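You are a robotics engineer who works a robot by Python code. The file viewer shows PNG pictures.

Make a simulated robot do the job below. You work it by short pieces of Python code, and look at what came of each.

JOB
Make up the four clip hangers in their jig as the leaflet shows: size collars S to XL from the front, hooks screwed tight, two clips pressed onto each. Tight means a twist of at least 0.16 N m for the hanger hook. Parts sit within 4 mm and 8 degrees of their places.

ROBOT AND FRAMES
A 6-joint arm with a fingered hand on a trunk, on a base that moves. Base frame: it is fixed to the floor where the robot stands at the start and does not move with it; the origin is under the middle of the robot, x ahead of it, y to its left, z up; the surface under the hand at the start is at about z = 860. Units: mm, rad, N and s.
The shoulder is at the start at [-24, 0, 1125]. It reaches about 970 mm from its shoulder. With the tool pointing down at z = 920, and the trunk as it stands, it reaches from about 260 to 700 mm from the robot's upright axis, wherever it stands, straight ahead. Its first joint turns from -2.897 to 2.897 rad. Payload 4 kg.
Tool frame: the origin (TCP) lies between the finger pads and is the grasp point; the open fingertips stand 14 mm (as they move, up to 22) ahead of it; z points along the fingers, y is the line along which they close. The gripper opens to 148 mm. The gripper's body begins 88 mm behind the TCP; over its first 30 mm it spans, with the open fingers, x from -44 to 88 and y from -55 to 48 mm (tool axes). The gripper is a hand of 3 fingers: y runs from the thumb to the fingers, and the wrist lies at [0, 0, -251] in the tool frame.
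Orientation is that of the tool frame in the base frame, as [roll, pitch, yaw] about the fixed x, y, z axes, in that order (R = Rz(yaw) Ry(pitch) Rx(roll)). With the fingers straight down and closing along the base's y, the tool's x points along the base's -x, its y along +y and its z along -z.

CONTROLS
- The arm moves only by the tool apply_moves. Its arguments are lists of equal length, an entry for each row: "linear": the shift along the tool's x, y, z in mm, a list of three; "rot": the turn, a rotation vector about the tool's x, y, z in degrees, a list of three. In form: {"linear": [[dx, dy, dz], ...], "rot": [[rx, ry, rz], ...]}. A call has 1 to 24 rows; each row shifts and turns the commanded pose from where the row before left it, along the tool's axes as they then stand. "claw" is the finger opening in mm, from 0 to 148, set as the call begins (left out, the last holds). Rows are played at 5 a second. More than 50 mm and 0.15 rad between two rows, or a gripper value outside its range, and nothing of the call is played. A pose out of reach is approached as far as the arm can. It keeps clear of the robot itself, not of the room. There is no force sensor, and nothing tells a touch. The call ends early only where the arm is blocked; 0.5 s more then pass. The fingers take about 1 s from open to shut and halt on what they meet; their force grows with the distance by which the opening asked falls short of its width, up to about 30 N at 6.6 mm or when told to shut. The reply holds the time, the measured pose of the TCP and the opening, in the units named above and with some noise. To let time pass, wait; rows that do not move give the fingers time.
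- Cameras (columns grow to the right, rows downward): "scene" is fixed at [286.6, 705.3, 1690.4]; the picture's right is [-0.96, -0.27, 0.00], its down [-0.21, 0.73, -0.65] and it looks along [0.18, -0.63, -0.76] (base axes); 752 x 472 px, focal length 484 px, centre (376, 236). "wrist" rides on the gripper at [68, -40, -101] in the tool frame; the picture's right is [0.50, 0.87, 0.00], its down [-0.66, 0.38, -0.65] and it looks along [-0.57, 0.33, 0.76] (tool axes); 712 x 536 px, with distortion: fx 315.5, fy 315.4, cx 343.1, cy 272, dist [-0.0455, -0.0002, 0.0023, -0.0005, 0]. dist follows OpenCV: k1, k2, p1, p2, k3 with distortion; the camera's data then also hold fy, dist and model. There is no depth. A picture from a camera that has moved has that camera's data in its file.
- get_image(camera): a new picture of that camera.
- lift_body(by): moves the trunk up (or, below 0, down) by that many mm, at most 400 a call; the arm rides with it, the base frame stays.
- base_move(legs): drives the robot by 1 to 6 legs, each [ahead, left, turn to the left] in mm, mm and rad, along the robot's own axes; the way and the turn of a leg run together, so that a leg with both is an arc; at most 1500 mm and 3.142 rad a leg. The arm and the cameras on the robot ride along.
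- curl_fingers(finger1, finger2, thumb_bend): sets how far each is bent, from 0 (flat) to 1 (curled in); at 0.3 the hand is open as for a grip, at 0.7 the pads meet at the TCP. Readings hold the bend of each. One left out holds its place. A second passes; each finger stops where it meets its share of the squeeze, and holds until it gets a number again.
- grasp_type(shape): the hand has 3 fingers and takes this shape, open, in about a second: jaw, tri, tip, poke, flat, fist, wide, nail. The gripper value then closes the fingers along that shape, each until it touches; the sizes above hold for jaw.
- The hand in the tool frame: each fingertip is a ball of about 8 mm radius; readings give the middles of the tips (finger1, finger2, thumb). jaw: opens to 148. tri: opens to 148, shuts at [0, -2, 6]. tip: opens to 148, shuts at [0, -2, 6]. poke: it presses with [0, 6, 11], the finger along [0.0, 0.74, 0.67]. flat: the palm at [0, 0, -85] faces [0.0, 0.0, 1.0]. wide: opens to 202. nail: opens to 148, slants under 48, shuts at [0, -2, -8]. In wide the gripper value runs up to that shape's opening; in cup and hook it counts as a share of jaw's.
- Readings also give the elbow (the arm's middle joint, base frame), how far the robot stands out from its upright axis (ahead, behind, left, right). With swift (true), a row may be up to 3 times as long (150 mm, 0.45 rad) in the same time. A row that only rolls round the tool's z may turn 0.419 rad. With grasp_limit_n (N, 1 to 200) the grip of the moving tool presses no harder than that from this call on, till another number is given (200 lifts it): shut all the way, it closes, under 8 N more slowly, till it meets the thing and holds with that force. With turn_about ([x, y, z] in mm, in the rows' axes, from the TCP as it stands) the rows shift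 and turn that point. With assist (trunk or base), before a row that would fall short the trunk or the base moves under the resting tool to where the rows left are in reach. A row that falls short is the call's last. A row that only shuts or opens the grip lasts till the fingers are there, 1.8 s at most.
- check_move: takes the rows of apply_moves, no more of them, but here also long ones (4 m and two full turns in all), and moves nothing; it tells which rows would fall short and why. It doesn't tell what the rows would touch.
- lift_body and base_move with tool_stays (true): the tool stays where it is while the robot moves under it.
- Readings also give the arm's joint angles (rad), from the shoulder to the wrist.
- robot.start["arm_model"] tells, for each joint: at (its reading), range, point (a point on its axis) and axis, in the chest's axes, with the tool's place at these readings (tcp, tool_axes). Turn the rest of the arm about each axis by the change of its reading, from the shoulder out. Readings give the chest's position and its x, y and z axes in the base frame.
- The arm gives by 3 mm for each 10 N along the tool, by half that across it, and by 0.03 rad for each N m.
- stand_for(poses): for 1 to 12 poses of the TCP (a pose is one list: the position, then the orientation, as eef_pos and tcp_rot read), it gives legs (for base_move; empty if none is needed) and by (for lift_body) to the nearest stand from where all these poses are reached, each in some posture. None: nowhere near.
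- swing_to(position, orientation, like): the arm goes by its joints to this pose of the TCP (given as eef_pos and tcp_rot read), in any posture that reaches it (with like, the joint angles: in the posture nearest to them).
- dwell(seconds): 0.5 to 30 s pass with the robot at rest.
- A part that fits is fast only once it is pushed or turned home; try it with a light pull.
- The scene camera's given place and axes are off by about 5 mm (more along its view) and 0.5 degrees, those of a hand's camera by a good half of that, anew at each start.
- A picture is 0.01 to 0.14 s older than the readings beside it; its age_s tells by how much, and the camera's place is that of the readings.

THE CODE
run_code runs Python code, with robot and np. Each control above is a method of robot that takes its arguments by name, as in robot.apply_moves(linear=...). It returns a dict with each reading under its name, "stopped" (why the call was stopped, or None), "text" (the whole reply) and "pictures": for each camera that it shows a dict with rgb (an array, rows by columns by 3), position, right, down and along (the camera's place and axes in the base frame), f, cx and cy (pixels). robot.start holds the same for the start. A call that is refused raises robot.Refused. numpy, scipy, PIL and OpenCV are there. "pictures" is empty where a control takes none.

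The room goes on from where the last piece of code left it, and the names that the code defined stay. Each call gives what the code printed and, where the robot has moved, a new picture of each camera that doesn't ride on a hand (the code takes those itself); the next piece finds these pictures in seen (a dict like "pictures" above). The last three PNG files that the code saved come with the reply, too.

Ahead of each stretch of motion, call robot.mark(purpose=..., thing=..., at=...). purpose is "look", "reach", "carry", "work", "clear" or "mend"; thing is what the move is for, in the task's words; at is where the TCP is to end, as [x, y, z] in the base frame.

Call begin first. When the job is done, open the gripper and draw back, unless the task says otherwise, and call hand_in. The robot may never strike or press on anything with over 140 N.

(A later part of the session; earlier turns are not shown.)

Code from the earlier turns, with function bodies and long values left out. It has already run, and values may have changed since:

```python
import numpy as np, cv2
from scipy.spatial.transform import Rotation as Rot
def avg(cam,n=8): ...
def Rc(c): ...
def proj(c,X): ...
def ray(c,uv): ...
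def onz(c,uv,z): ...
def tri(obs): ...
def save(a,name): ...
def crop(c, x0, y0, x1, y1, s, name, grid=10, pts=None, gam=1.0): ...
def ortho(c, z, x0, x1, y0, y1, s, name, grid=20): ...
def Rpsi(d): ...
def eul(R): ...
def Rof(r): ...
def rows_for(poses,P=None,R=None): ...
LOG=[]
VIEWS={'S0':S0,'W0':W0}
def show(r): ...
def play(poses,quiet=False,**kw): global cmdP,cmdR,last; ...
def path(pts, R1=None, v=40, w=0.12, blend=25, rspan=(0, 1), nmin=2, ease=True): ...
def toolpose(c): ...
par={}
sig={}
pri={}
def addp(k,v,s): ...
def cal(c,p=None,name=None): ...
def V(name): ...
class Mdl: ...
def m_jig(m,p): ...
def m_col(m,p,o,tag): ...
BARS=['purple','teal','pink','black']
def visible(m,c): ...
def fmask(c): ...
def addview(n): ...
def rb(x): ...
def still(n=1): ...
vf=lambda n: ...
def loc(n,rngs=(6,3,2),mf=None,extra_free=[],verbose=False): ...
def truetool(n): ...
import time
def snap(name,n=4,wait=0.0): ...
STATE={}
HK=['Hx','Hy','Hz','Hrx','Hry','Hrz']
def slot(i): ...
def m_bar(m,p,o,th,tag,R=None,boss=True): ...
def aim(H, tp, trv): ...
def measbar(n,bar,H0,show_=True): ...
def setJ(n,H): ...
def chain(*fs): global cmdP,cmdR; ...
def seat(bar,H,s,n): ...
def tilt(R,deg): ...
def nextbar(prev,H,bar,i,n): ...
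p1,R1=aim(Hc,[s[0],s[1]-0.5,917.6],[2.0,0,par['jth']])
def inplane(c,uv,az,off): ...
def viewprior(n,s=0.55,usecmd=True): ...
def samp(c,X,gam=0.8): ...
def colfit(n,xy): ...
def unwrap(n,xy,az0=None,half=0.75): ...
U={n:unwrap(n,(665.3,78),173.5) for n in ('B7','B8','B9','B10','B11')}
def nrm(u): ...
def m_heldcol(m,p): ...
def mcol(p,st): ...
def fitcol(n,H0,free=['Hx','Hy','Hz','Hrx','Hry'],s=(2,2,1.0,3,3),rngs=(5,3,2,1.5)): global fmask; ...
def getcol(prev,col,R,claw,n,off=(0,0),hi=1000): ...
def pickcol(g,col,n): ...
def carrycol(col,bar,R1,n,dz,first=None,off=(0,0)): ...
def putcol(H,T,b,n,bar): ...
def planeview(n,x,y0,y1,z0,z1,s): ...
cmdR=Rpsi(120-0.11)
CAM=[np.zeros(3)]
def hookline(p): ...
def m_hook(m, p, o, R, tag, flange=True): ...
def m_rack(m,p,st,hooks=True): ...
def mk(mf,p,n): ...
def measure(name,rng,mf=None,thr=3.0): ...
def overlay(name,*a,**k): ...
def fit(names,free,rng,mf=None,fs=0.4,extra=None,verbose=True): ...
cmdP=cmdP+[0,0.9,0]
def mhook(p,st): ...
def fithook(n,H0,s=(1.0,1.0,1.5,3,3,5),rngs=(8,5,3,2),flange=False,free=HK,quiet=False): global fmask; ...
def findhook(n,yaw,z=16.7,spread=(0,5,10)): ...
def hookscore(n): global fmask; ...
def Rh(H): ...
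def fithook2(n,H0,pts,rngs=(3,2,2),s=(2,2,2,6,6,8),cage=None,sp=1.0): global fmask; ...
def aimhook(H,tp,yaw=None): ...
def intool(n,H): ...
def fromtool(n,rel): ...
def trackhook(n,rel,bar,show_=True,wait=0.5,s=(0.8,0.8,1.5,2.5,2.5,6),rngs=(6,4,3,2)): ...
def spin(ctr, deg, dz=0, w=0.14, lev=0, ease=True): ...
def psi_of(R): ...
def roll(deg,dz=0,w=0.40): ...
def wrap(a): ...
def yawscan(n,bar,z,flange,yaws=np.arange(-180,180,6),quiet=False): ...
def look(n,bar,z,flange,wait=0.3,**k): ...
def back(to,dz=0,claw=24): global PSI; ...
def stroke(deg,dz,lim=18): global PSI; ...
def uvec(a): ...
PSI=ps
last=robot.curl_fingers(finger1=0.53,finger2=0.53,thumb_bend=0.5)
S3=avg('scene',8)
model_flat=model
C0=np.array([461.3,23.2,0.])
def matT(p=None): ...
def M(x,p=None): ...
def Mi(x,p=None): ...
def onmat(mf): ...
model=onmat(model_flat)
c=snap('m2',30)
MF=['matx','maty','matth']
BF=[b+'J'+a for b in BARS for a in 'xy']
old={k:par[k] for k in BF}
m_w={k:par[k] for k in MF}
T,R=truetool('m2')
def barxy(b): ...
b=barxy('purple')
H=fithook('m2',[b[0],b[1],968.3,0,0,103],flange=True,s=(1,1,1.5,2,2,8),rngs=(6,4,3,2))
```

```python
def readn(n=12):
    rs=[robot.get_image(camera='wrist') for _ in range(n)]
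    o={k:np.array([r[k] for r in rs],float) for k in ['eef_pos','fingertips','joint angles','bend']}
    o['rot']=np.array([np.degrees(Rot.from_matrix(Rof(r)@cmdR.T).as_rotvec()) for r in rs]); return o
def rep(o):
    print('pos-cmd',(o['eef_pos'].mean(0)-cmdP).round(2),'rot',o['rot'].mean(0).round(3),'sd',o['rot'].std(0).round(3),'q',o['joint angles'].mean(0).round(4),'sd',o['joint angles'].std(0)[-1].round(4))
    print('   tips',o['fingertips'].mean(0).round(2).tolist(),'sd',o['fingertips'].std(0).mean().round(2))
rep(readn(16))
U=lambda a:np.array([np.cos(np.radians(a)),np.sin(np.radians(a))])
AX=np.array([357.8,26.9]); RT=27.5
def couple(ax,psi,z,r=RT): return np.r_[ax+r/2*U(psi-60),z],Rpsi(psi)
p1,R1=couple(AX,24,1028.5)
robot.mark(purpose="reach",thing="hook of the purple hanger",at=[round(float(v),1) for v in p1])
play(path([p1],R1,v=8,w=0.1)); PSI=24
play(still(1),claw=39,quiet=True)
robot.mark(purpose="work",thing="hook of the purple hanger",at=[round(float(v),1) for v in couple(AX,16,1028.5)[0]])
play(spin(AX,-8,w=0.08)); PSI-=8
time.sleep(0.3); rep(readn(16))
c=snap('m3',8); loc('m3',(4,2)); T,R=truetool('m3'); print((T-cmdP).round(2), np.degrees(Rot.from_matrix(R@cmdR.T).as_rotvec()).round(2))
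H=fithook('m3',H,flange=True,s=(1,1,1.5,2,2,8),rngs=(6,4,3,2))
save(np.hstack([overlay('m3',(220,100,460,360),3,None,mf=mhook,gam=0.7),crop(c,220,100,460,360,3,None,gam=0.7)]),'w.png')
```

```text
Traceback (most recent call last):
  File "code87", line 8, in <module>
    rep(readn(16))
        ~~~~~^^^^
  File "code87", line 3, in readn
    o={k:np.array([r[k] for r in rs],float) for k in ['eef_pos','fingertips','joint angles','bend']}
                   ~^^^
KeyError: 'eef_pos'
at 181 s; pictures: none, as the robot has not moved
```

```python
r=robot.get_image(camera='wrist'); print({k:v for k,v in r.items() if k!='pictures'}); print({k:v for k,v in r['pictures']['wrist'].items() if k!='rgb'})
P=[robot.get_image(camera='wrist')['pictures']['wrist'] for _ in range(6)]
for p in P: print(p['position'],p['right'],p['age_s'])
# noise of the finger readings in the log (free fingers)
for cp,cr,r in LOG[-60:]:
    print(r['clock'],r['grip_width'],r['fingertips'],r['joint angles'][-1], np.degrees(Rot.from_matrix(Rof(r)@cr.T).as_rotvec()).round(2))
```

```text
{'stopped': None, 'text': 'taken', 'taken': ''}
{'position': array([ 309.1,   85.4, 1124.1]), 'right': array([0.7292, 0.6843, 0.0054]), 'down': array([ 0.5153, -0.5542,  0.6536]), 'along': array([ 0.4503, -0.4739, -0.7567]), 'f': 315.5, 'cx': 343.1, 'cy': 272.0, 'fy': 315.4, 'dist': array([-0.0455, -0.0002,  0.0023, -0.0005,  0.    ]), 'model': 'radial', 'age_s': 0.038}
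[ 309.1   85.4 1124.1] [0.7292 0.6843 0.0054] 0.038
[ 309.1   85.4 1124.1] [0.7292 0.6843 0.0054] 0.038
[ 309.1   85.4 1124.1] [0.7292 0.6843 0.0054] 0.038
[ 309.1   85.4 1124.1] [0.7292 0.6843 0.0054] 0.038
[ 309.1   85.4 1124.1] [0.7292 0.6843 0.0054] 0.038
[ 309.1   85.4 1124.1] [0.7292 0.6843 0.0054] 0.038
43.9 15.3 [[5.3, 5.8, 2.9], [-5.9, 6.0, 3.5], [0.1, -15.6, 5.0]] 0.035 [ 0.11 -0.27  0.07]
45.6 15.6 [[5.3, 5.8, 2.9], [-5.1, 6.7, 1.7], [0.1, -15.6, 5.0]] 0.061 [ 0.06 -0.35 -0.11]
47.4 15.6 [[5.3, 5.8, 2.9], [-5.1, 6.7, 1.7], [0.1, -15.6, 5.0]] 0.105 [ 0.33 -0.28 -0.17]
48.3 38.5 [[18.1, 12.5, 4.8], [-17.9, 11.0, 4.4], [-0.1, -28.7, 5.4]] 0.105 [ 0.16 -0.16 -0.18]
50.8 40.9 [[23.8, 14.2, 5.7], [-24.4, 13.9, 5.9], [-0.2, -27.6, 6.0]] 0.644 [-0.07 -0.13 -0.01]
52.9 49.8 [[28.9, 16.7, 6.4], [-28.4, 16.0, 5.5], [0.3, -31.7, 5.8]] 0.742 [-0.07 -0.13 -0.01]
54.6 46.1 [[21.9, 12.8, 3.2], [-22.7, 12.9, 3.8], [-0.8, -26.7, 4.4]] 0.74 [-0.02 -0.03 -0.01]
55.5 21.3 [[15.8, 9.2, 5.6], [-15.8, 8.6, 5.6], [-0.2, -19.5, 5.8]] 0.74 [ 0.02 -0.19 -0.01]
58.8 22.5 [[14.4, 8.1, 5.1], [-14.1, 9.1, 5.7], [-0.2, -17.7, 5.1]] 0.087 [-0.17  0.03  0.13]
59.5 22.5 [[14.4, 8.1, 5.1], [-14.1, 9.1, 5.7], [-0.2, -17.7, 5.1]] 0.082 [-0.17  0.15  0.13]
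61.0 23.0 [[14.5, 8.5, 4.8], [-14.8, 7.6, 5.6], [-0.2, -17.7, 5.1]] 0.084 [-0.17  0.03  0.13]
61.9 36.2 [[21.9, 13.1, 5.2], [-21.5, 12.0, 5.5], [0.1, -26.0, 5.7]] 0.084 [-0.17  0.15  0.13]
64.7 36.8 [[23.3, 12.9, 5.2], [-22.2, 13.4, 6.4], [0.1, -26.0, 5.7]] -0.098 [ 0.08  0.01 -0.11]
66.3 37.3 [[21.5, 13.1, 6.0], [-22.2, 13.4, 6.4], [0.1, -26.0, 5.7]] -0.096 [ 0.25 -0.16 -0.16]
67.6 19.8 [[16.4, 8.4, 4.9], [-13.9, 8.8, 6.5], [-0.8, -16.8, 6.5]] -0.094 [ 0.25 -0.16 -0.16]
70.5 19.5 [[16.4, 8.4, 4.9], [-14.7, 7.8, 6.0], [0.0, -16.1, 5.6]] 0.122 [0.02 0.14 0.32]
72.2 18.8 [[16.4, 8.4, 4.9], [-14.7, 7.8, 6.0], [0.7, -16.9, 6.1]] 0.127 [0.13 0.08 0.38]
73.1 33.8 [[23.3, 13.2, 5.1], [-21.4, 12.5, 6.8], [0.6, -24.9, 6.0]] 0.129 [0.13 0.19 0.37]
76.0 33.4 [[22.2, 12.4, 5.9], [-22.1, 12.8, 5.9], [0.6, -24.9, 6.0]] -0.208 [-0.   -0.03  0.23]
77.4 34.0 [[22.2, 12.4, 5.9], [-22.1, 12.8, 5.9], [0.6, -24.9, 6.0]] -0.209 [-0.01 -0.09  0.23]
78.1 16.8 [[15.8, 10.3, 6.9], [-17.3, 10.3, 7.7], [0.8, -16.9, 7.2]] -0.209 [-0.01 -0.09  0.23]
80.8 18.9 [[15.0, 8.7, 4.8], [-16.4, 9.5, 6.0], [-0.7, -16.1, 6.4]] 0.058 [-0.11  0.26 -0.1 ]
82.6 18.6 [[15.0, 8.9, 6.2], [-15.4, 9.0, 6.1], [-0.7, -16.1, 6.4]] 0.056 [ 0.11 -0.09 -0.05]
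83.5 39.2 [[25.0, 14.1, 6.0], [-24.5, 14.2, 5.8], [0.5, -27.9, 6.1]] 0.058 [-0.06  0.15 -0.16]
87.1 40.4 [[24.4, 14.0, 5.9], [-25.5, 14.3, 6.4], [0.5, -27.9, 6.1]] 0.942 [ 0.07 -0.16  0.24]
88.4 40.6 [[24.4, 14.0, 5.9], [-25.5, 14.3, 6.4], [0.5, -27.9, 6.1]] 0.944 [ 0.07 -0.16  0.24]
89.1 26.8 [[18.8, 11.3, 6.5], [-19.4, 10.8, 5.7], [0.3, -19.8, 5.7]] 0.942 [ 0.14 -0.25  0.24]
90.1 21.3 [[15.1, 8.0, 4.5], [-16.3, 8.6, 4.6], [0.4, -14.6, 4.5]] 0.942 [ 0.17 -0.09  0.24]
93.8 21.3 [[15.1, 8.0, 4.5], [-16.3, 8.6, 4.6], [0.4, -14.6, 4.5]] 0.042 [-0.06 -0.03 -0.05]
95.3 21.3 [[15.1, 8.0, 4.5], [-16.3, 8.6, 4.6], [0.4, -14.6, 4.5]] 0.044 [-0.06 -0.03 -0.05]
96.2 44.4 [[25.2, 13.9, 5.0], [-26.1, 15.1, 5.3], [0.6, -28.7, 6.1]] 0.044 [-0.06 -0.03 -0.05]
100.7 46.5 [[27.0, 15.2, 6.3], [-26.5, 15.9, 6.2], [0.6, -31.1, 4.4]] -2.098 [ 0.14 -0.18  0.23]
104.9 46.5 [[27.0, 15.2, 6.3], [-26.5, 15.9, 6.2], [0.6, -31.1, 4.4]] -2.096 [ 0.13 -0.19 -0.  ]
106.5 0.0 [[8.0, 5.1, 7.0], [-8.3, 4.5, 7.5], [0.1, -8.5, 6.8]] -2.098 [ 0.13 -0.19 -0.  ]
110.4 0.0 [[8.0, 5.1, 7.0], [-8.3, 4.5, 7.5], [0.1, -6.0, 5.3]] -1.52 [ 0.04 -0.24 -0.  ]
111.8 0.0 [[8.0, 5.1, 7.0], [-8.3, 4.5, 7.5], [-0.1, -6.3, 5.2]] -1.773 [-0.07 -0.14  0.05]
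113.2 0.0 [[8.0, 5.1, 7.0], [-8.3, 4.5, 7.5], [-0.1, -6.3, 5.2]] -1.775 [-0.1  -0.09  0.05]
114.2 0.0 [[8.0, 5.1, 7.0], [-8.3, 4.5, 7.5], [-0.1, -6.3, 5.2]] -1.778 [ 0.09 -0.18  0.05]
118.0 0.0 [[8.0, 5.1, 7.0], [-8.7, 5.4, 5.5], [0.3, -5.7, 5.0]] 0.654 [-0.01 -0.27  0.17]
121.8 0.0 [[8.0, 5.1, 7.0], [-6.9, 5.6, 6.1], [0.3, -5.7, 5.0]] 2.866 [-0.02 -0.17  0.35]
122.8 0.0 [[8.0, 5.1, 7.0], [-8.6, 5.2, 5.6], [0.3, -5.7, 5.0]] 2.864 [-0.02 -0.17  0.24]
123.6 0.0 [[8.0, 5.1, 7.0], [-8.6, 5.2, 5.6], [0.3, -5.7, 5.0]] 2.866 [-0.02 -0.17  0.24]
128.6 25.2 [[16.3, 11.1, 5.9], [-18.3, 10.3, 5.9], [0.3, -21.1, 5.8]] -2.845 [-0.1  -0.06  0.15]
130.1 0.3 [[7.0, 3.8, 7.1], [-7.1, 5.7, 7.6], [0.3, -8.4, 4.3]] -2.841 [-0.11  0.18 -0.08]
133.9 0.3 [[7.8, 2.2, 7.5], [-7.2, 5.9, 6.9], [0.3, -8.4, 4.3]] 2.876 [-0.11  0.02  0.12]
138.3 24.8 [[18.0, 9.6, 5.9], [-16.8, 9.5, 5.6], [-0.2, -19.9, 6.1]] -2.852 [0.16 0.08 0.15]
139.8 0.0 [[8.1, 5.1, 6.9], [-8.8, 5.3, 6.3], [0.7, -5.6, 5.7]] -2.847 [-0.04  0.14 -0.03]
143.7 0.0 [[9.0, 3.5, 7.5], [-8.3, 5.8, 6.0], [0.9, -6.8, 4.2]] 2.875 [-0.03  0.18  0.  ]
148.3 25.3 [[17.4, 9.4, 6.1], [-18.2, 9.8, 5.7], [0.0, -19.4, 5.9]] -2.848 [ 0.07 -0.25  0.2 ]
149.8 0.3 [[8.5, 4.6, 5.6], [-8.6, 5.0, 6.3], [-0.2, -6.4, 5.7]] -2.848 [ 0.06 -0.2   0.2 ]
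153.2 1.1 [[8.5, 3.1, 6.1], [-7.1, 7.1, 6.5], [-0.2, -4.3, 5.0]] 2.89 [-0.31  0.05 -0.06]
157.6 23.7 [[17.1, 10.5, 5.5], [-17.9, 10.4, 6.1], [0.0, -20.9, 6.1]] -2.847 [-0.14  0.06  0.26]
159.3 0.6 [[8.4, 3.6, 7.4], [-8.2, 4.3, 6.6], [0.1, -6.6, 4.3]] -2.843 [-0.25  0.26 -0.2 ]
162.8 1.0 [[10.3, 2.1, 7.2], [-6.7, 5.6, 6.8], [0.1, -6.6, 4.3]] 2.89 [-0.14 -0.02 -0.06]
167.2 23.2 [[16.5, 9.7, 5.3], [-17.5, 9.8, 6.3], [-0.4, -20.6, 6.5]] -2.848 [-0.06  0.02  0.37]
168.5 0.0 [[8.9, 5.5, 6.8], [-9.2, 5.2, 6.7], [-0.4, -5.1, 5.7]] -2.847 [-0.06  0.02  0.37]
172.1 0.0 [[7.1, -5.6, 2.4], [11.5, 8.1, -2.9], [0.0, -3.0, 6.1]] 2.876 [ 0.54 -0.48 -0.11]
173.7 29.7 [[19.4, 10.0, 6.3], [-20.0, 11.2, 6.1], [0.8, -22.6, 5.6]] 2.878 [-0.05 -0.11  0.35]
176.8 111.2 [[54.7, 31.8, 6.1], [-54.0, 31.5, 5.8], [-1.1, -63.4, 6.5]] 0.318 [ 0.2  -0.11 -0.12]
177.4 111.2 [[54.7, 31.8, 6.1], [-54.0, 31.5, 5.8], [-1.1, -63.4, 6.5]] 0.312 [ 0.28 -0.2  -0.07]
at 181 s; pictures: none, as the robot has not moved
```

```python
U=lambda a:np.array([np.cos(np.radians(a)),np.sin(np.radians(a))])
par['matx'],par['maty'],par['matth']=17.15,2.4,-0.52
AX=np.array([357.7,26.7]); RT=27.5
def couple(ax,psi,z,r=RT): return np.r_[ax+r/2*U(psi-60),z],Rpsi(psi)
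p1,R1=couple(AX,24,1028.5)
robot.mark(purpose="reach",thing="hook of the purple hanger",at=[round(float(v),1) for v in p1])
play(path([p1],R1,v=8,w=0.1),quiet=True); PSI=24
robot.mark(purpose="work",thing="hook of the purple hanger",at=[round(float(v),1) for v in couple(AX,17,1028.5)[0]])
play(still(1)+spin(AX,-7,w=0.08),claw=39); PSI-=7
c=snap('m3',8,0.3); loc('m3',(4,2)); T,R=truetool('m3'); print((T-cmdP).round(2), np.degrees(Rot.from_matrix(R@cmdR.T).as_rotvec()).round(2))
H=fithook('m3',H,flange=True,s=(1,1,1.5,2,2,8),rngs=(6,4,3,2))
save(np.hstack([overlay('m3',(220,100,460,360),3,None,mf=mhook,gam=0.7),crop(c,220,100,460,360,3,None,gam=0.7)]),'w.png'); save(c['rgb'],'w2.png')
```

```text
t 184.5 pos [368.2, 18.0, 1029.0] err [0.4 0.7 0.5] roterr [ 0.12 -0.18  0.09] grip 40.0 bend [0.6, 0.6, 0.59] stop None
   tips [[22.9, 14.3, 5.9], [-22.6, 13.8, 6.8], [-0.1, -27.8, 6.7]] q [-0.473, 0.178, 0.0, 1.976, -0.08, 0.867, 0.222]
[ 0.08  1.4  -1.95] [ 0.03 -0.3   0.05]
m3 hook [357.89, 26.64, 968.04, -0.8, -0.36, 101.79] in tool [10.55 -7.49 58.46] sd [0.25 0.23 0.68 0.22 0.28 0.48] n 100
at 185 s; pictures: scene, w.png, w2.png
```

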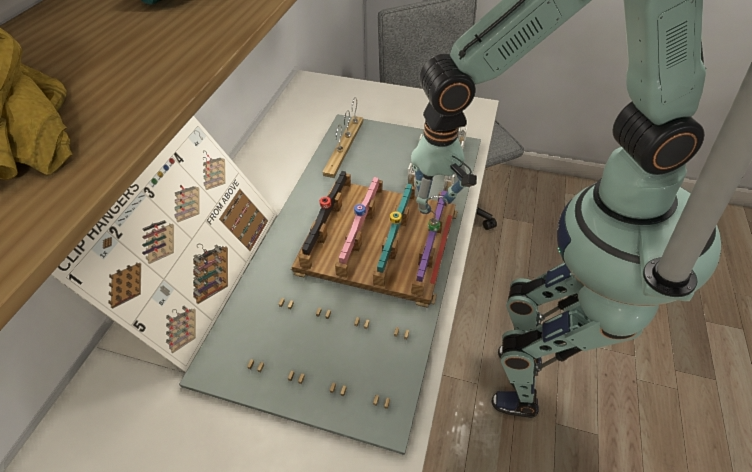

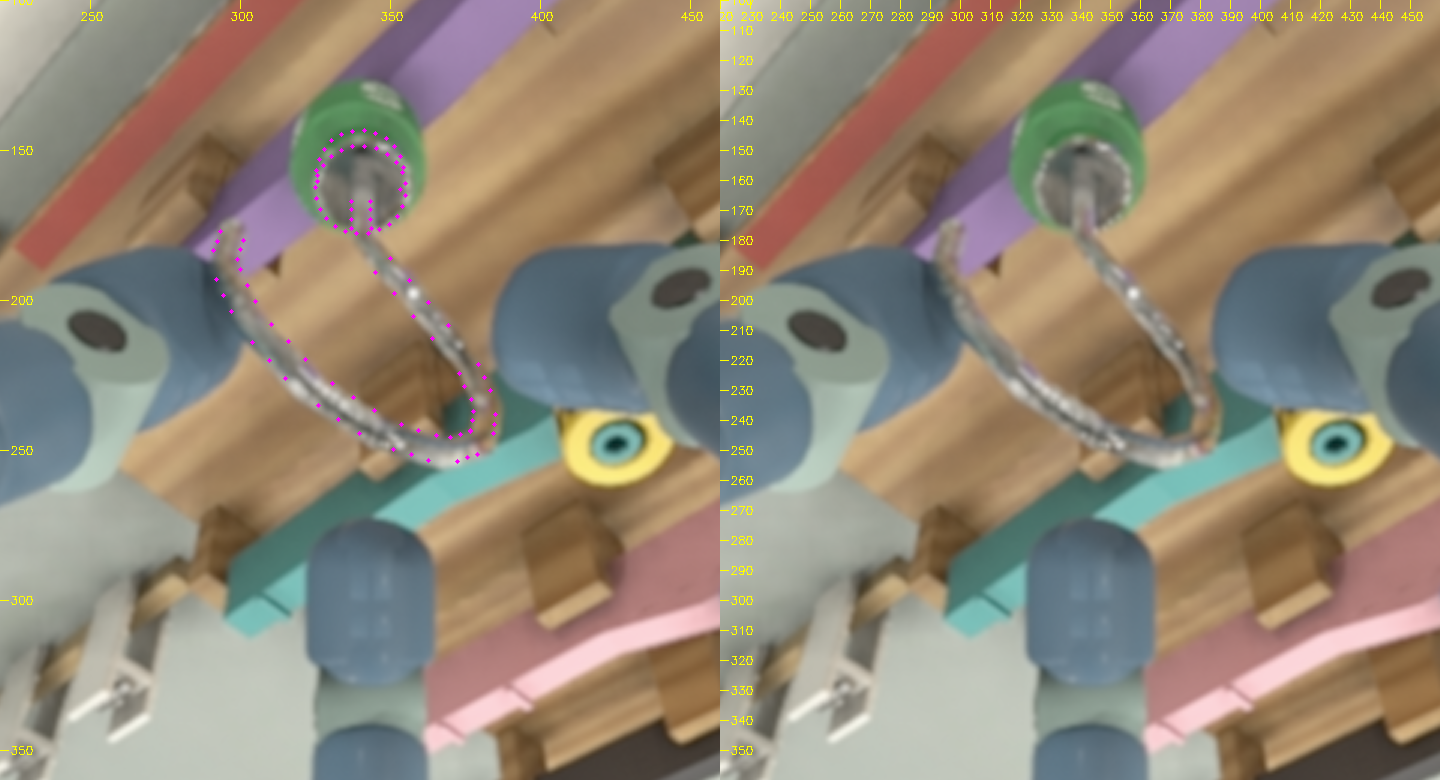

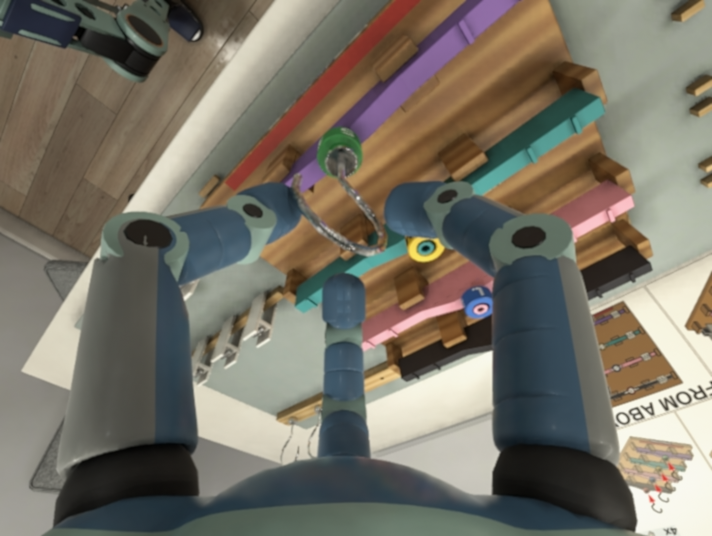

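```python
for n in ['H15','H16','H17','H18','H19','H20','H21','H22','m2','m3']:
    if n+'_tx' in par: T,R=truetool(n); print(n,(T-VIEWS[n]['cmdP']).round(1),(VIEWS[n]['eef']-VIEWS[n]['cmdP']).round(1))
def darkspot(c,uv,r=16):
    g=cv2.GaussianBlur(c['rgb'].astype(np.float32).mean(2),(0,0),0.8); u,v=int(uv[0]),int(uv[1])
    for it in range(3):
        w=g[v-r:v+r+1,u-r:u+r+1]; Y,X=np.mgrid[-r:r+1,-r:r+1]; ring=w[(np.hypot(X,Y)<r)]
        hi=np.percentile(ring,75); lo=np.percentile(ring,3); m=np.clip((hi*0.65+lo*0.35-w)/((hi-lo)*0.3),0,1)
        n_,lab=cv2.connectedComponents((m>0.05).astype(np.uint8)); ys,xs=np.nonzero(m>0.9); j=np.argmin((ys-r)**2+(xs-r)**2); m=m*(lab==lab[ys[j],xs[j]])
        cu,cv_=u+(m*X).sum()/m.sum(),v+(m*Y).sum()/m.sum(); u,v=int(round(cu)),int(round(cv_))
    return np.array([cu,cv_,m.sum()])
SP=[(252,210),(447,196),(149,234),(527,237)]
def spots(n): return np.array([darkspot(VIEWS[n],p,r) for p,r in zip(SP,(15,15,30,30))])
ref=spots('m3'); print(ref.round(2))
def twist(n,deg,ax,ref_,w=0.08,flange=True):
    global PSI,H
    play(spin(ax,-deg,w=w)); PSI-=deg
    c=snap(n,8,0.4); loc(n,(4,2)); T,R=truetool(n); print('PSI',PSI,'tool-cmd',(T-cmdP).round(2), np.degrees(Rot.from_matrix(R@cmdR.T).as_rotvec()).round(2))
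    best=None
    for d in (0,0.5,1):
        H0=H.copy(); H0[5]-=d*deg; Hn=fithook(n,H0,flange=flange,s=(1,1,1.5,2,2,8),rngs=(6,4,3,2),quiet=True); s_=hookscore(n)
        if best is None or s_>best[0]: best=(s_,Hn)
    H=best[1]; par.update(zip(HK,H)); print('hook',H.round(2).tolist(),round(best[0]),'yaw-psi',round(H[5]-PSI,1)); print('spots',(spots(n)-ref_).round(2).tolist())
    save(np.hstack([overlay(n,(220,100,460,360),3,None,mf=mhook,gam=0.7),crop(c,220,100,460,360,3,None,gam=0.7)]),'w.png')
robot.mark(purpose="work",thing="hook of the purple hanger",at=[round(float(v),1) for v in couple(AX,2,1028.5)[0]])
twist('m4',15,AX,ref)
```

```text
H15 [-0.8 -0.2 -1.7] [-1.1  0.1 -0.5]
H16 [-1.4 -0.3 -1.2] [-2.2 -0.1 -0.5]
H17 [ 1.2  3.3 -1. ] [ 1.8  2.3 -0.6]
H18 [ 0.1  1.3 -1.6] [-0.1  0.8 -0.8]
H19 [-0.3  1.1 -2. ] [ 0.1  0.5 -0.8]
H21 [-2.1  1.6 -3.4] [-2.4  0.5 -3.3]
m2 [-0.1  0.7 -2.2] [-0.3 -0.4 -1.6]
m3 [ 0.1  1.4 -1.9] [0.4 0.7 0.5]
[[ 252.49  210.26  201.27]
 [ 446.51  196.    188.49]
 [ 149.09  234.79 1126.25]
 [ 528.06  237.08  595.42]]
t 186.2 pos [365.8, 14.9, 1027.5] err [ 0.8 -0.1 -1. ] roterr [ 0.01 -0.32  0.13] grip 40.3 bend [0.59, 0.6, 0.59] stop None
   tips [[23.9, 14.0, 6.2], [-22.6, 13.8, 6.8], [-0.1, -27.8, 6.7]] q [-0.471, 0.169, 0.0, 1.988, -0.08, 0.864, 0.48]
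PSI 2 tool-cmd [ 0.45  0.68 -1.69] [-0.   -0.29  0.12]
hook [358.93, 26.87, 967.65, -0.51, 0.43, 100.75] 83 yaw-psi 98.7
spots [[0.01, 0.01, -0.16], [2.24, -2.01, 5.98], [0.01, -0.78, -60.03], [2.17, -0.98, 9.34]]
at 186 s; pictures: scene, w.png
```

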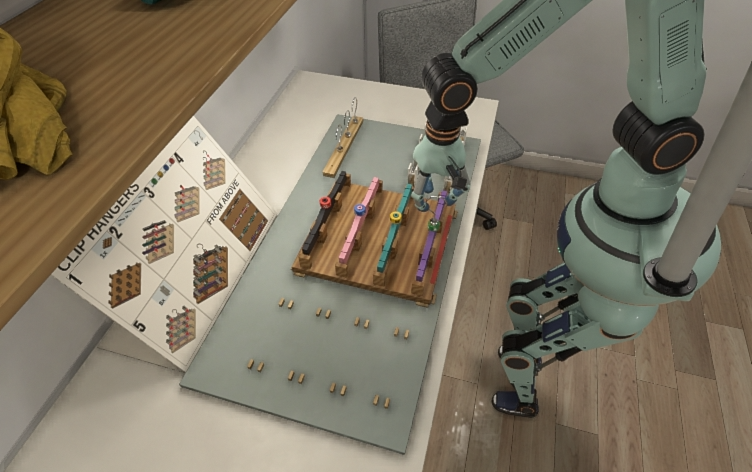

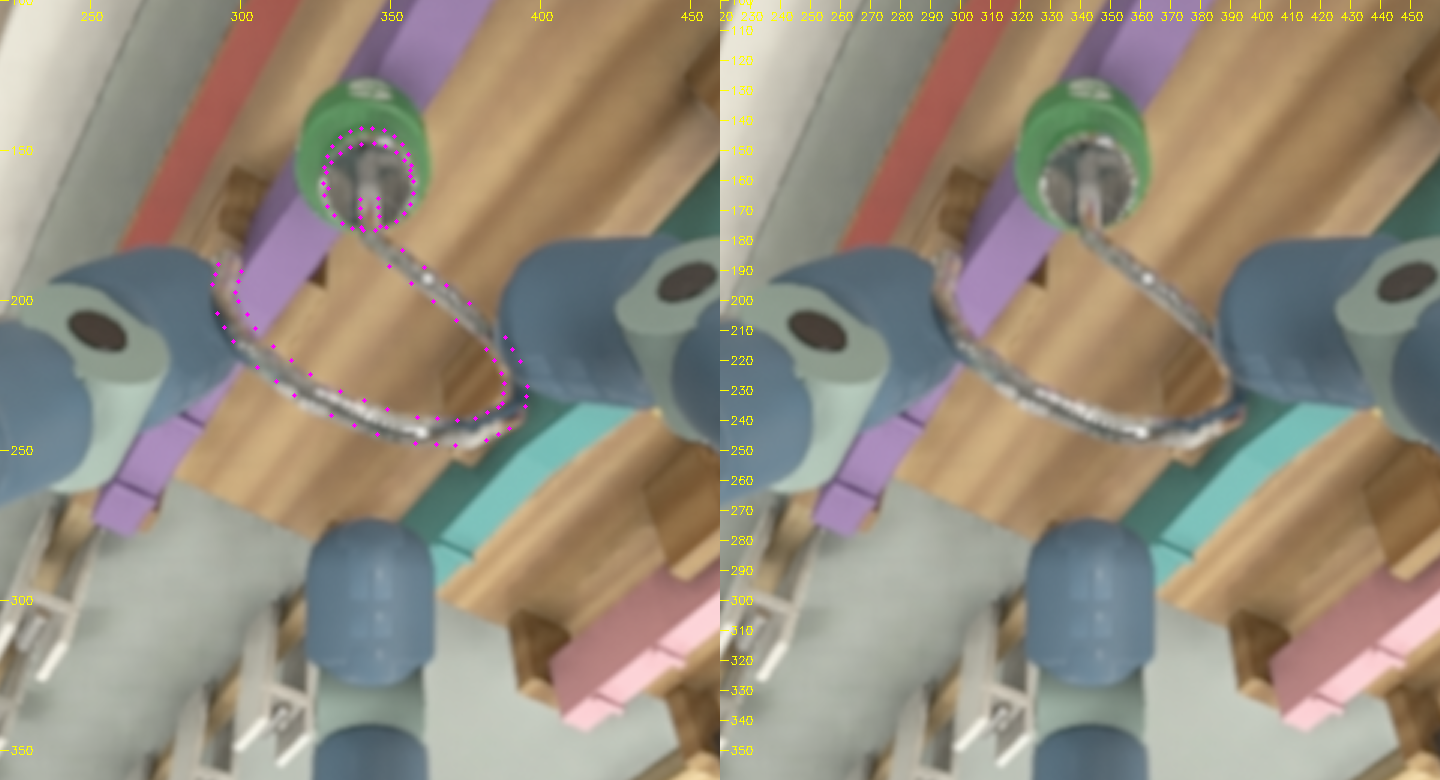

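```python
robot.mark(purpose="work",thing="hook of the purple hanger",at=[round(float(v),1) for v in couple(AX,-6,1028.5)[0]])
twist('m5',8,AX,ref)
```

```text
t 187.5 pos [362.8, 13.9, 1027.7] err [-0.5 -0.2 -0.8] roterr [ 0.09 -0.22  0.51] grip 39.7 bend [0.58, 0.6, 0.59] stop None
   tips [[26.0, 13.6, 5.6], [-22.6, 13.8, 6.8], [0.0, -27.1, 6.1]] q [-0.471, 0.164, 0.0, 1.997, -0.08, 0.86, 0.614]
PSI -6 tool-cmd [-0.38  0.62 -1.68] [ 0.03 -0.25  0.44]
hook [358.76, 26.41, 967.14, -0.55, 1.08, 97.62] 81 yaw-psi 103.6
spots [[1.63, 0.71, -1.01], [4.11, -4.03, 5.19], [1.74, -0.73, -76.44], [2.69, -1.51, 14.61]]
at 187 s; pictures: scene, w.png
```

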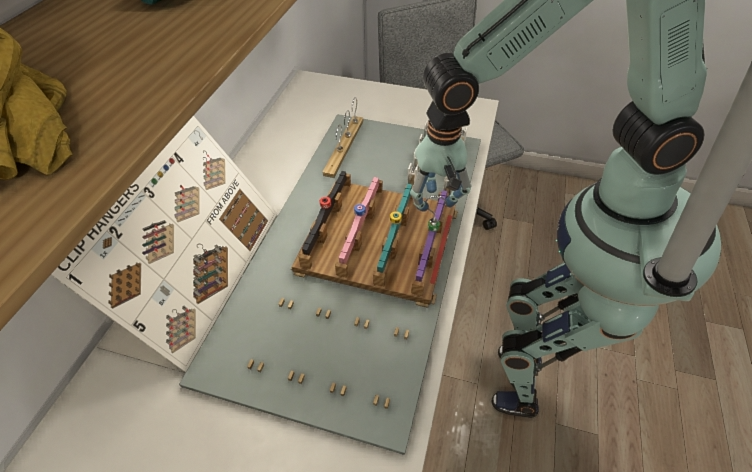

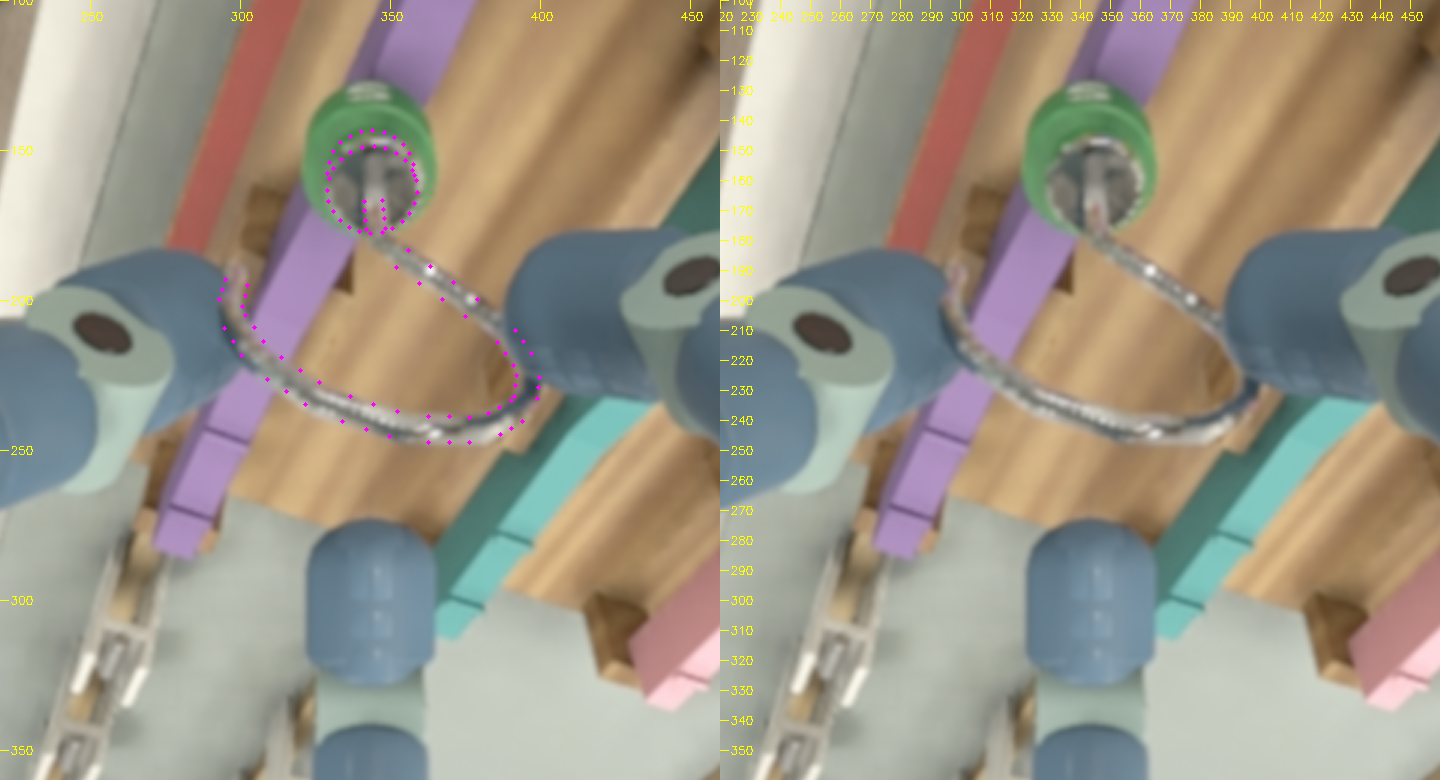

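```python
robot.mark(purpose="work",thing="hook of the purple hanger",at=[round(float(v),1) for v in couple(AX,-13,1028.5)[0]])
twist('m6',7,AX,ref)
```

```text
t 188.6 pos [361.3, 14.7, 1028.7] err [-0.4  1.1  0.2] roterr [ 0.15 -0.13  0.75] grip 38.2 bend [0.59, 0.6, 0.6] stop None
   tips [[26.0, 13.7, 5.5], [-22.6, 13.8, 6.8], [0.0, -27.1, 6.1]] q [-0.471, 0.161, 0.0, 2.002, -0.08, 0.859, 0.733]
PSI -13 tool-cmd [ 0.01  0.77 -1.74] [ 0.03 -0.35  0.67]
hook [358.81, 26.07, 966.15, 0.04, 1.68, 92.77] 81 yaw-psi 105.8
spots [[1.91, -0.13, -4.82], [3.13, -3.09, 5.23], [4.44, 0.1, -48.86], [2.39, -1.26, 8.51]]
at 189 s; pictures: scene, w.png
```

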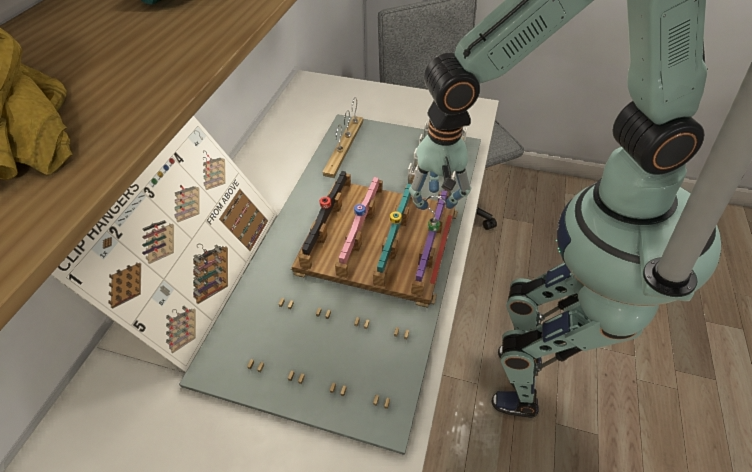

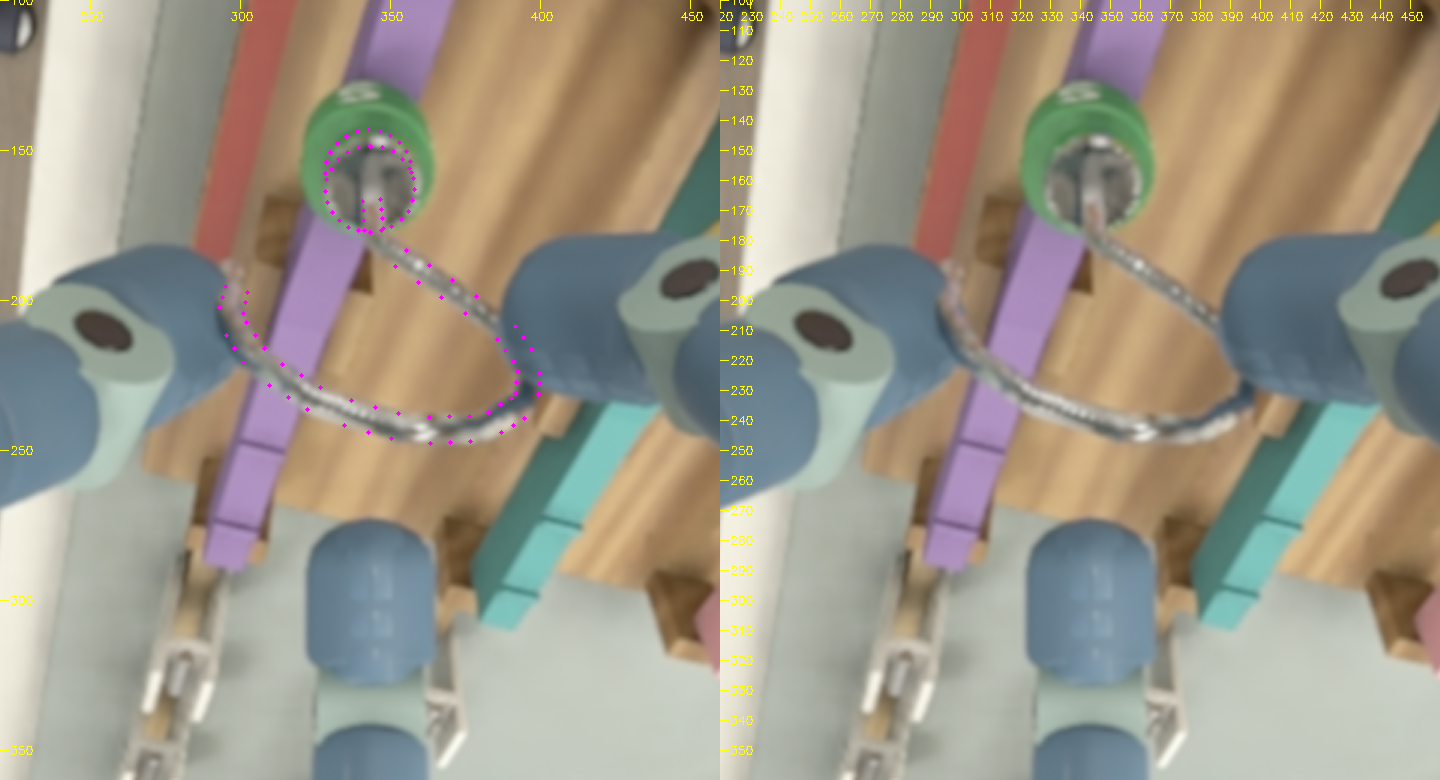

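```python
ps=spin(AX,20,w=0.14); 
robot.mark(purpose="clear",thing="hook of the purple hanger",at=[round(float(v),1) for v in ps[-1][0]])
play(ps,claw=46); PSI+=20
c=snap('m7',8,0.4); loc('m7',(4,2)); T,R=truetool('m7'); print('PSI',PSI,'tool-cmd',(T-cmdP).round(2), np.degrees(Rot.from_matrix(R@cmdR.T).as_rotvec()).round(2))
H=fithook('m7',[357.8,26.7,968,0,0,96],flange=True,s=(1,1,1.5,2,2,8),rngs=(6,4,3,2))
save(np.hstack([overlay('m7',(220,100,460,360),3,None,mf=mhook,gam=0.7),crop(c,220,100,460,360,3,None,gam=0.7)]),'w.png')
```

```text
t 190.0 pos [367.3, 16.5, 1027.0] err [ 1.3  0.8 -1.5] roterr [ 0.27 -0.35  0.06] grip 47.9 bend [0.58, 0.58, 0.57] stop None
   tips [[26.4, 14.8, 4.6], [-27.5, 15.0, 6.4], [-0.1, -31.5, 5.8]] q [-0.469, 0.173, 0.0, 1.984, -0.077, 0.862, 0.391]
PSI 7 tool-cmd [ 0.58  1.05 -1.84] [ 0.2  -0.26  0.14]
m7 hook [358.72, 24.95, 967.26, -1.45, -1.06, 94.52] in tool [ 8.91 -7.05 59.39] sd [0.23 0.27 0.71 0.26 0.31 0.54] n 92
at 190 s; pictures: scene, w.png
```

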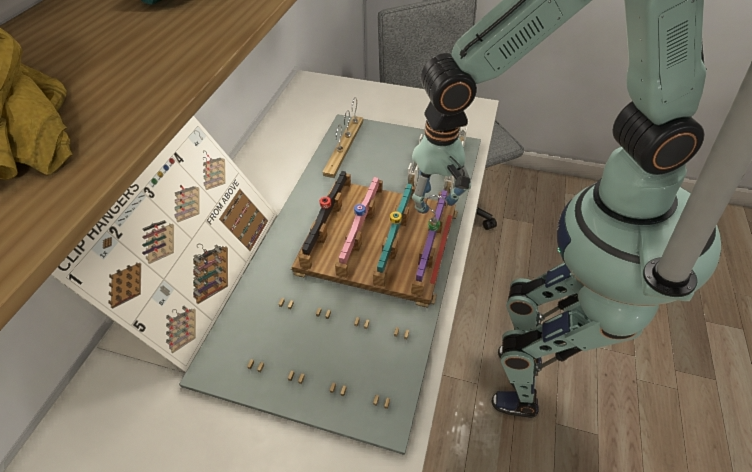

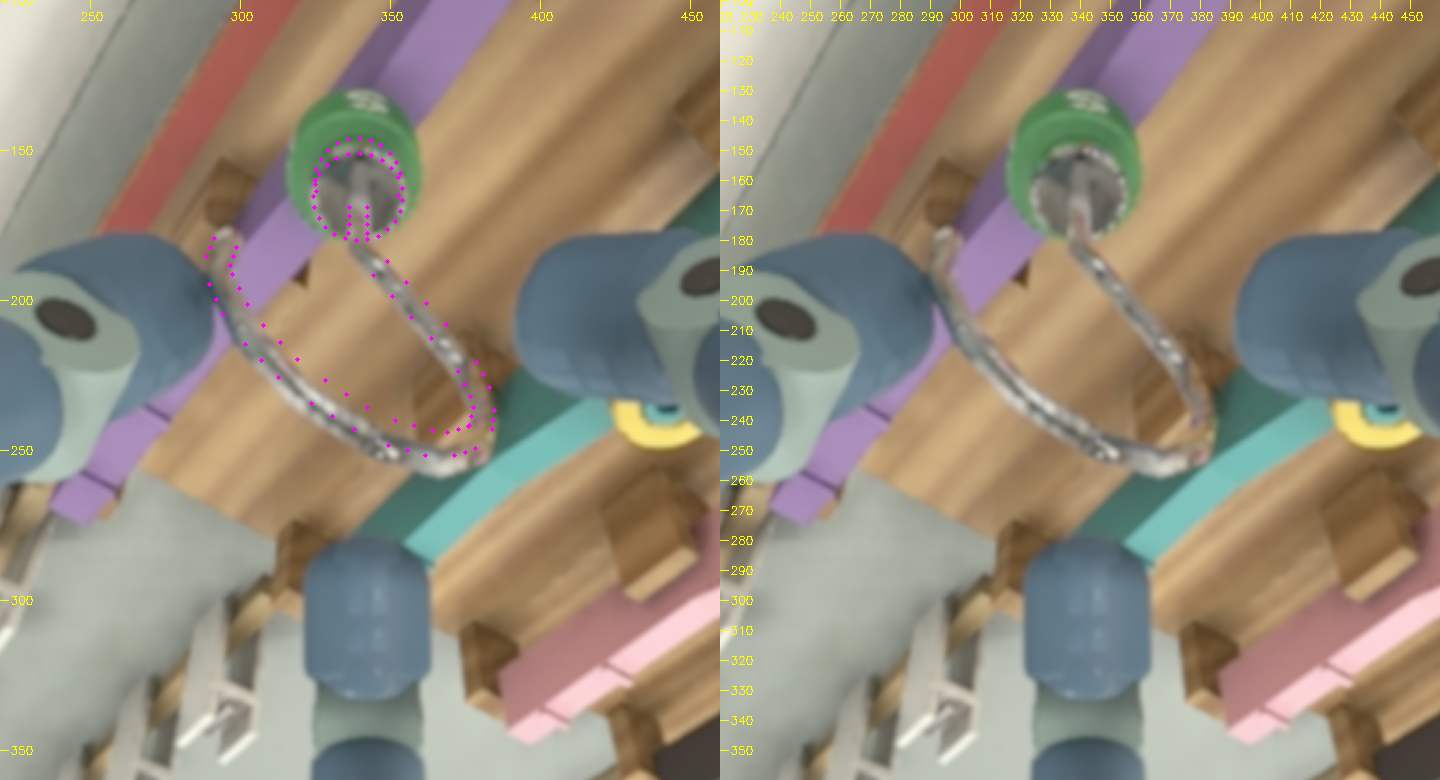

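```python
def besthook(n,b,z,yaws,flange=True,s=(1,1,1.5,2,2,8),quiet=False):
    best=None
    for y in yaws:
      for rn in ((6,4,3,2),(10,6,4,3,2)):
        Hn=fithook(n,[b[0],b[1],z,0,0,y],flange=flange,s=s,rngs=rn,quiet=True); s_=hookscore(n)
        if best is None or s_>best[0]: best=(s_,Hn)
    par.update(zip(HK,best[1]))
    if not quiet: print(n,'hook',best[1].round(2).tolist(),'score',round(best[0]))
    return best[1]
H=besthook('m7',[358.3,26.7],968,[84,88,92,96])
save(np.hstack([overlay('m7',(220,100,460,360),3,None,mf=mhook,gam=0.7),crop(c,220,100,460,360,3,None,gam=0.7)]),'w.png')
for i in (1,2,3):
    h=M([par['hk%dx'%i],par['hk%dy'%i]]); print(i,h, np.linalg.norm(h-[0,-170.5]))
    for z in (907,990):
        l,ro=rows_for([(np.r_[cmdP[:2],1070],cmdR),(np.r_[h,1060],Rpsi(60)),(np.r_[h,z],Rpsi(60))])
        print(robot.check_move(linear=l,rot=ro)['text'])
for b in BARS: print(b,barxy(b))
```

```text
m7 hook [358.81, 25.74, 968.88, 0.05, -0.27, 93.04] score 78
1 [ 655.67987948 -234.00929703] 658.7484612224173
every row is in reach
fingertips at the last pose, as now bent (base frame): [[642.0, -207.0, 901.0], [688.0, -233.0, 900.0], [641.0, -260.0, 900.0]]
every row is in reach
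fingertips at the last pose, as now bent (base frame): [[641.0, -207.0, 984.0], [687.0, -233.0, 983.0], [641.0, -260.0, 983.0]]
2 [ 655.1967925  -298.31274687] 667.5469535283538
every row is in reach
fingertips at the last pose, as now bent (base frame): [[641.0, -271.0, 901.0], [687.0, -297.0, 900.0], [640.0, -325.0, 900.0]]
every row is in reach
fingertips at the last pose, as now bent (base frame): [[641.0, -271.0, 984.0], [687.0, -297.0, 983.0], [640.0, -325.0, 983.0]]
3 [ 655.3331389  -363.89171717] 683.2729170781399
would fall short: row 2 (row 2: the arm is stretched; short by 9.0 mm and 0.017 rad; another posture of the arm reaches the last pose; with assist the robot looks for a place from which the rows are in reach)
fingertips at the last pose, as now bent (base frame): [[642.0, -336.0, 901.0], [688.0, -363.0, 900.0], [641.0, -390.0, 900.0]]
would fall short: row 2 (row 2: the arm is stretched; short by 9.0 mm and 0.017 rad; another posture of the arm reaches the last pose; with assist the robot looks for a place from which the rows are in reach)
fingertips at the last pose, as now bent (base frame): [[641.0, -337.0, 984.0], [687.0, -363.0, 983.0], [641.0, -390.0, 983.0]]
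purple [357.99562519  27.16358167]
teal [439.10785106  26.63334393]
pink [519.22703734  25.88523937]
black [598.8794958  25.002978 ]
at 190 s; pictures: scene, w.png
```

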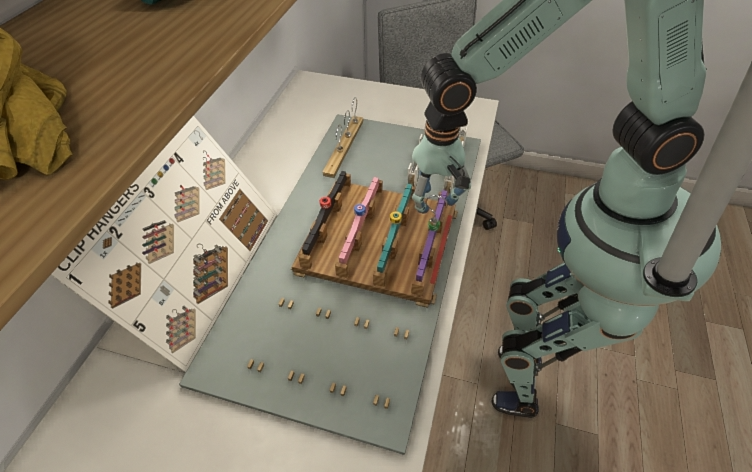

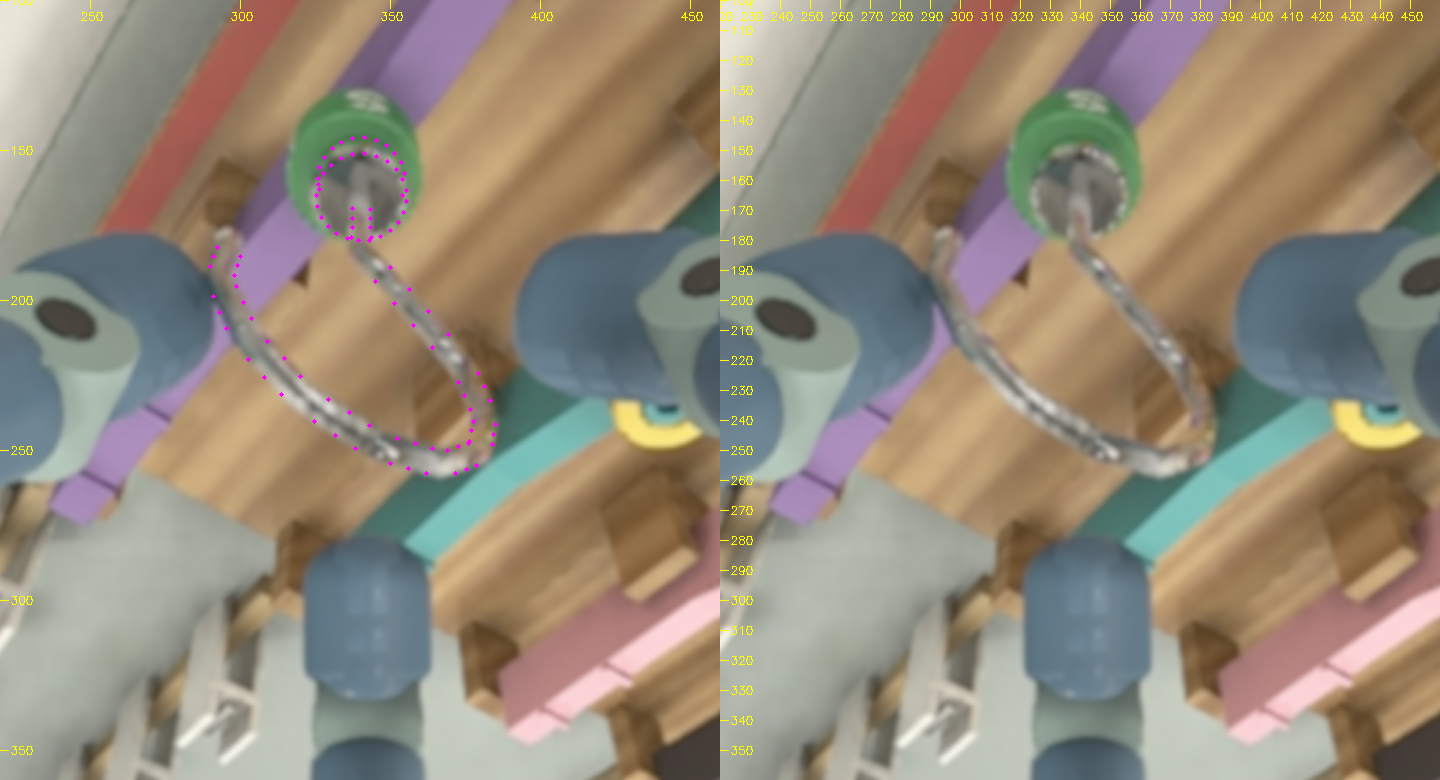

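```python
for n in VIEWS:
    if n[0]=='H' and 'tips' in VIEWS[n]: print(n,VIEWS[n]['tips'].tolist(),VIEWS[n]['cmdP'].round(1),round(psi_of(VIEWS[n]['cmdR']),1))
def toolcam(n):
    c=V(n); T,R=truetool(n); q=dict(c); q['position']=R.T@(c['position']-T)
    for k in ('right','down','along'): q[k]=R.T@c[k]
    return q
def thumbview(n,x=10.5,s=6):
    q=toolcam(n); Y,Z=np.meshgrid(-90+np.arange(100*s)/s,-85+np.arange(110*s)/s)
    im=samp(q,np.dstack([0*Y+x,Y,Z]),0.7).astype(np.uint8).copy()
    for z in range(-80,25,10): cv2.line(im,(0,(z+85)*s),(100*s,(z+85)*s),(255,255,0),1); cv2.putText(im,str(z),(2,(z+85)*s-2),0,0.4,(255,0,0),1)
    for y in range(-80,10,10): cv2.line(im,((y+90)*s,0),((y+90)*s,110*s),(255,255,0),1); cv2.putText(im,str(y),((y+90)*s+2,12),0,0.4,(255,0,0),1)
    return im
save(np.hstack([thumbview(n) for n in ['H18','H19','m3']]),'w.png')
```

```text
H1 [[27.0, 15.2, 6.3], [-26.5, 15.9, 6.2], [0.6, -31.1, 4.4]] [ 634.2 -171.1 1012.2] 119.9
H2 [[27.0, 15.2, 6.3], [-26.5, 15.9, 6.2], [0.6, -31.1, 4.4]] [ 641.  -170.9  907. ] 120.0
H3 [[8.0, 5.1, 7.0], [-8.3, 4.5, 7.5], [0.1, -8.5, 6.8]] [ 641.  -171.1  907. ] 120.0
H4 [[8.0, 5.1, 7.0], [-8.3, 4.5, 7.5], [0.1, -6.0, 5.3]] [ 341.2   23.9 1003. ] 120.0
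H4b [[8.0, 5.1, 7.0], [-8.3, 4.5, 7.5], [0.1, -6.0, 5.3]] [ 341.2   23.9 1003. ] 120.0
H5 [[8.0, 5.1, 7.0], [-8.3, 4.5, 7.5], [-0.1, -6.3, 5.2]] [343.2  21.8 999.5] 122.1
H6 [[8.0, 5.1, 7.0], [-8.3, 4.5, 7.5], [-0.1, -6.3, 5.2]] [343.1  21.8 992. ] 122.1
H7 [[8.0, 5.1, 7.0], [-8.3, 4.5, 7.5], [-0.1, -6.3, 5.2]] [343.3  21.7 987. ] 122.1
H8 [[8.0, 5.1, 7.0], [-8.7, 5.4, 5.5], [0.3, -5.7, 5.0]] [338.8  23.5 987.5] 2.1
H9 [[8.0, 5.1, 7.0], [-6.9, 5.6, 6.1], [0.3, -5.7, 5.0]] [343.   26.2 987. ] -125.9
H10 [[8.0, 5.1, 7.0], [-8.6, 5.2, 5.6], [0.3, -5.7, 5.0]] [343.   26.2 993. ] -125.9
H11 [[16.3, 11.1, 5.9], [-18.3, 10.3, 5.9], [0.3, -21.1, 5.8]] [341.5  23.8 990.6] -164.0
H12 [[7.8, 2.2, 7.5], [-7.2, 5.9, 6.9], [0.3, -8.4, 4.3]] [341.5  23.8 989.1] -132.0
H13 [[18.0, 9.6, 5.9], [-16.8, 9.5, 5.6], [-0.2, -19.9, 6.1]] [341.5  23.8 989.4] -164.0
H14 [[9.0, 3.5, 7.5], [-8.3, 5.8, 6.0], [0.9, -6.8, 4.2]] [341.5  23.8 988.6] -132.0
H15 [[8.5, 3.1, 6.1], [-7.1, 7.1, 6.5], [-0.2, -4.3, 5.0]] [341.5  23.8 987.8] -132.0
H16 [[10.3, 2.1, 7.2], [-6.7, 5.6, 6.8], [0.1, -6.6, 4.3]] [341.5  23.8 987.1] -132.0
H17 [[7.1, -5.6, 2.4], [11.5, 8.1, -2.9], [0.0, -3.0, 6.1]] [341.5  23.8 986.4] -132.0
H18 [[19.4, 10.0, 6.3], [-20.0, 11.2, 6.1], [0.8, -22.6, 5.6]] [341.5  23.8 986.4] -132.0
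H19 [[54.7, 31.8, 6.1], [-54.0, 31.5, 5.8], [-1.1, -63.4, 6.5]] [ 362.7   28.9 1024.5] 13.2
H20 [[22.7, 12.8, 9.6], [-22.8, 14.0, 10.0], [-0.4, -58.4, 6.0]] [ 363.5   27.5 1024.5] 13.2
H21 [[6.1, 3.1, 4.6], [-5.0, 2.2, 3.4], [0.5, -16.5, 1.6]] [ 363.5   27.5 1024.5] 13.2
H22 [[6.1, 3.1, 4.6], [-5.0, 2.2, 3.4], [0.5, -16.5, 1.6]] [ 363.5   27.5 1024.5] 13.2
at 190 s; pictures: w.png
```

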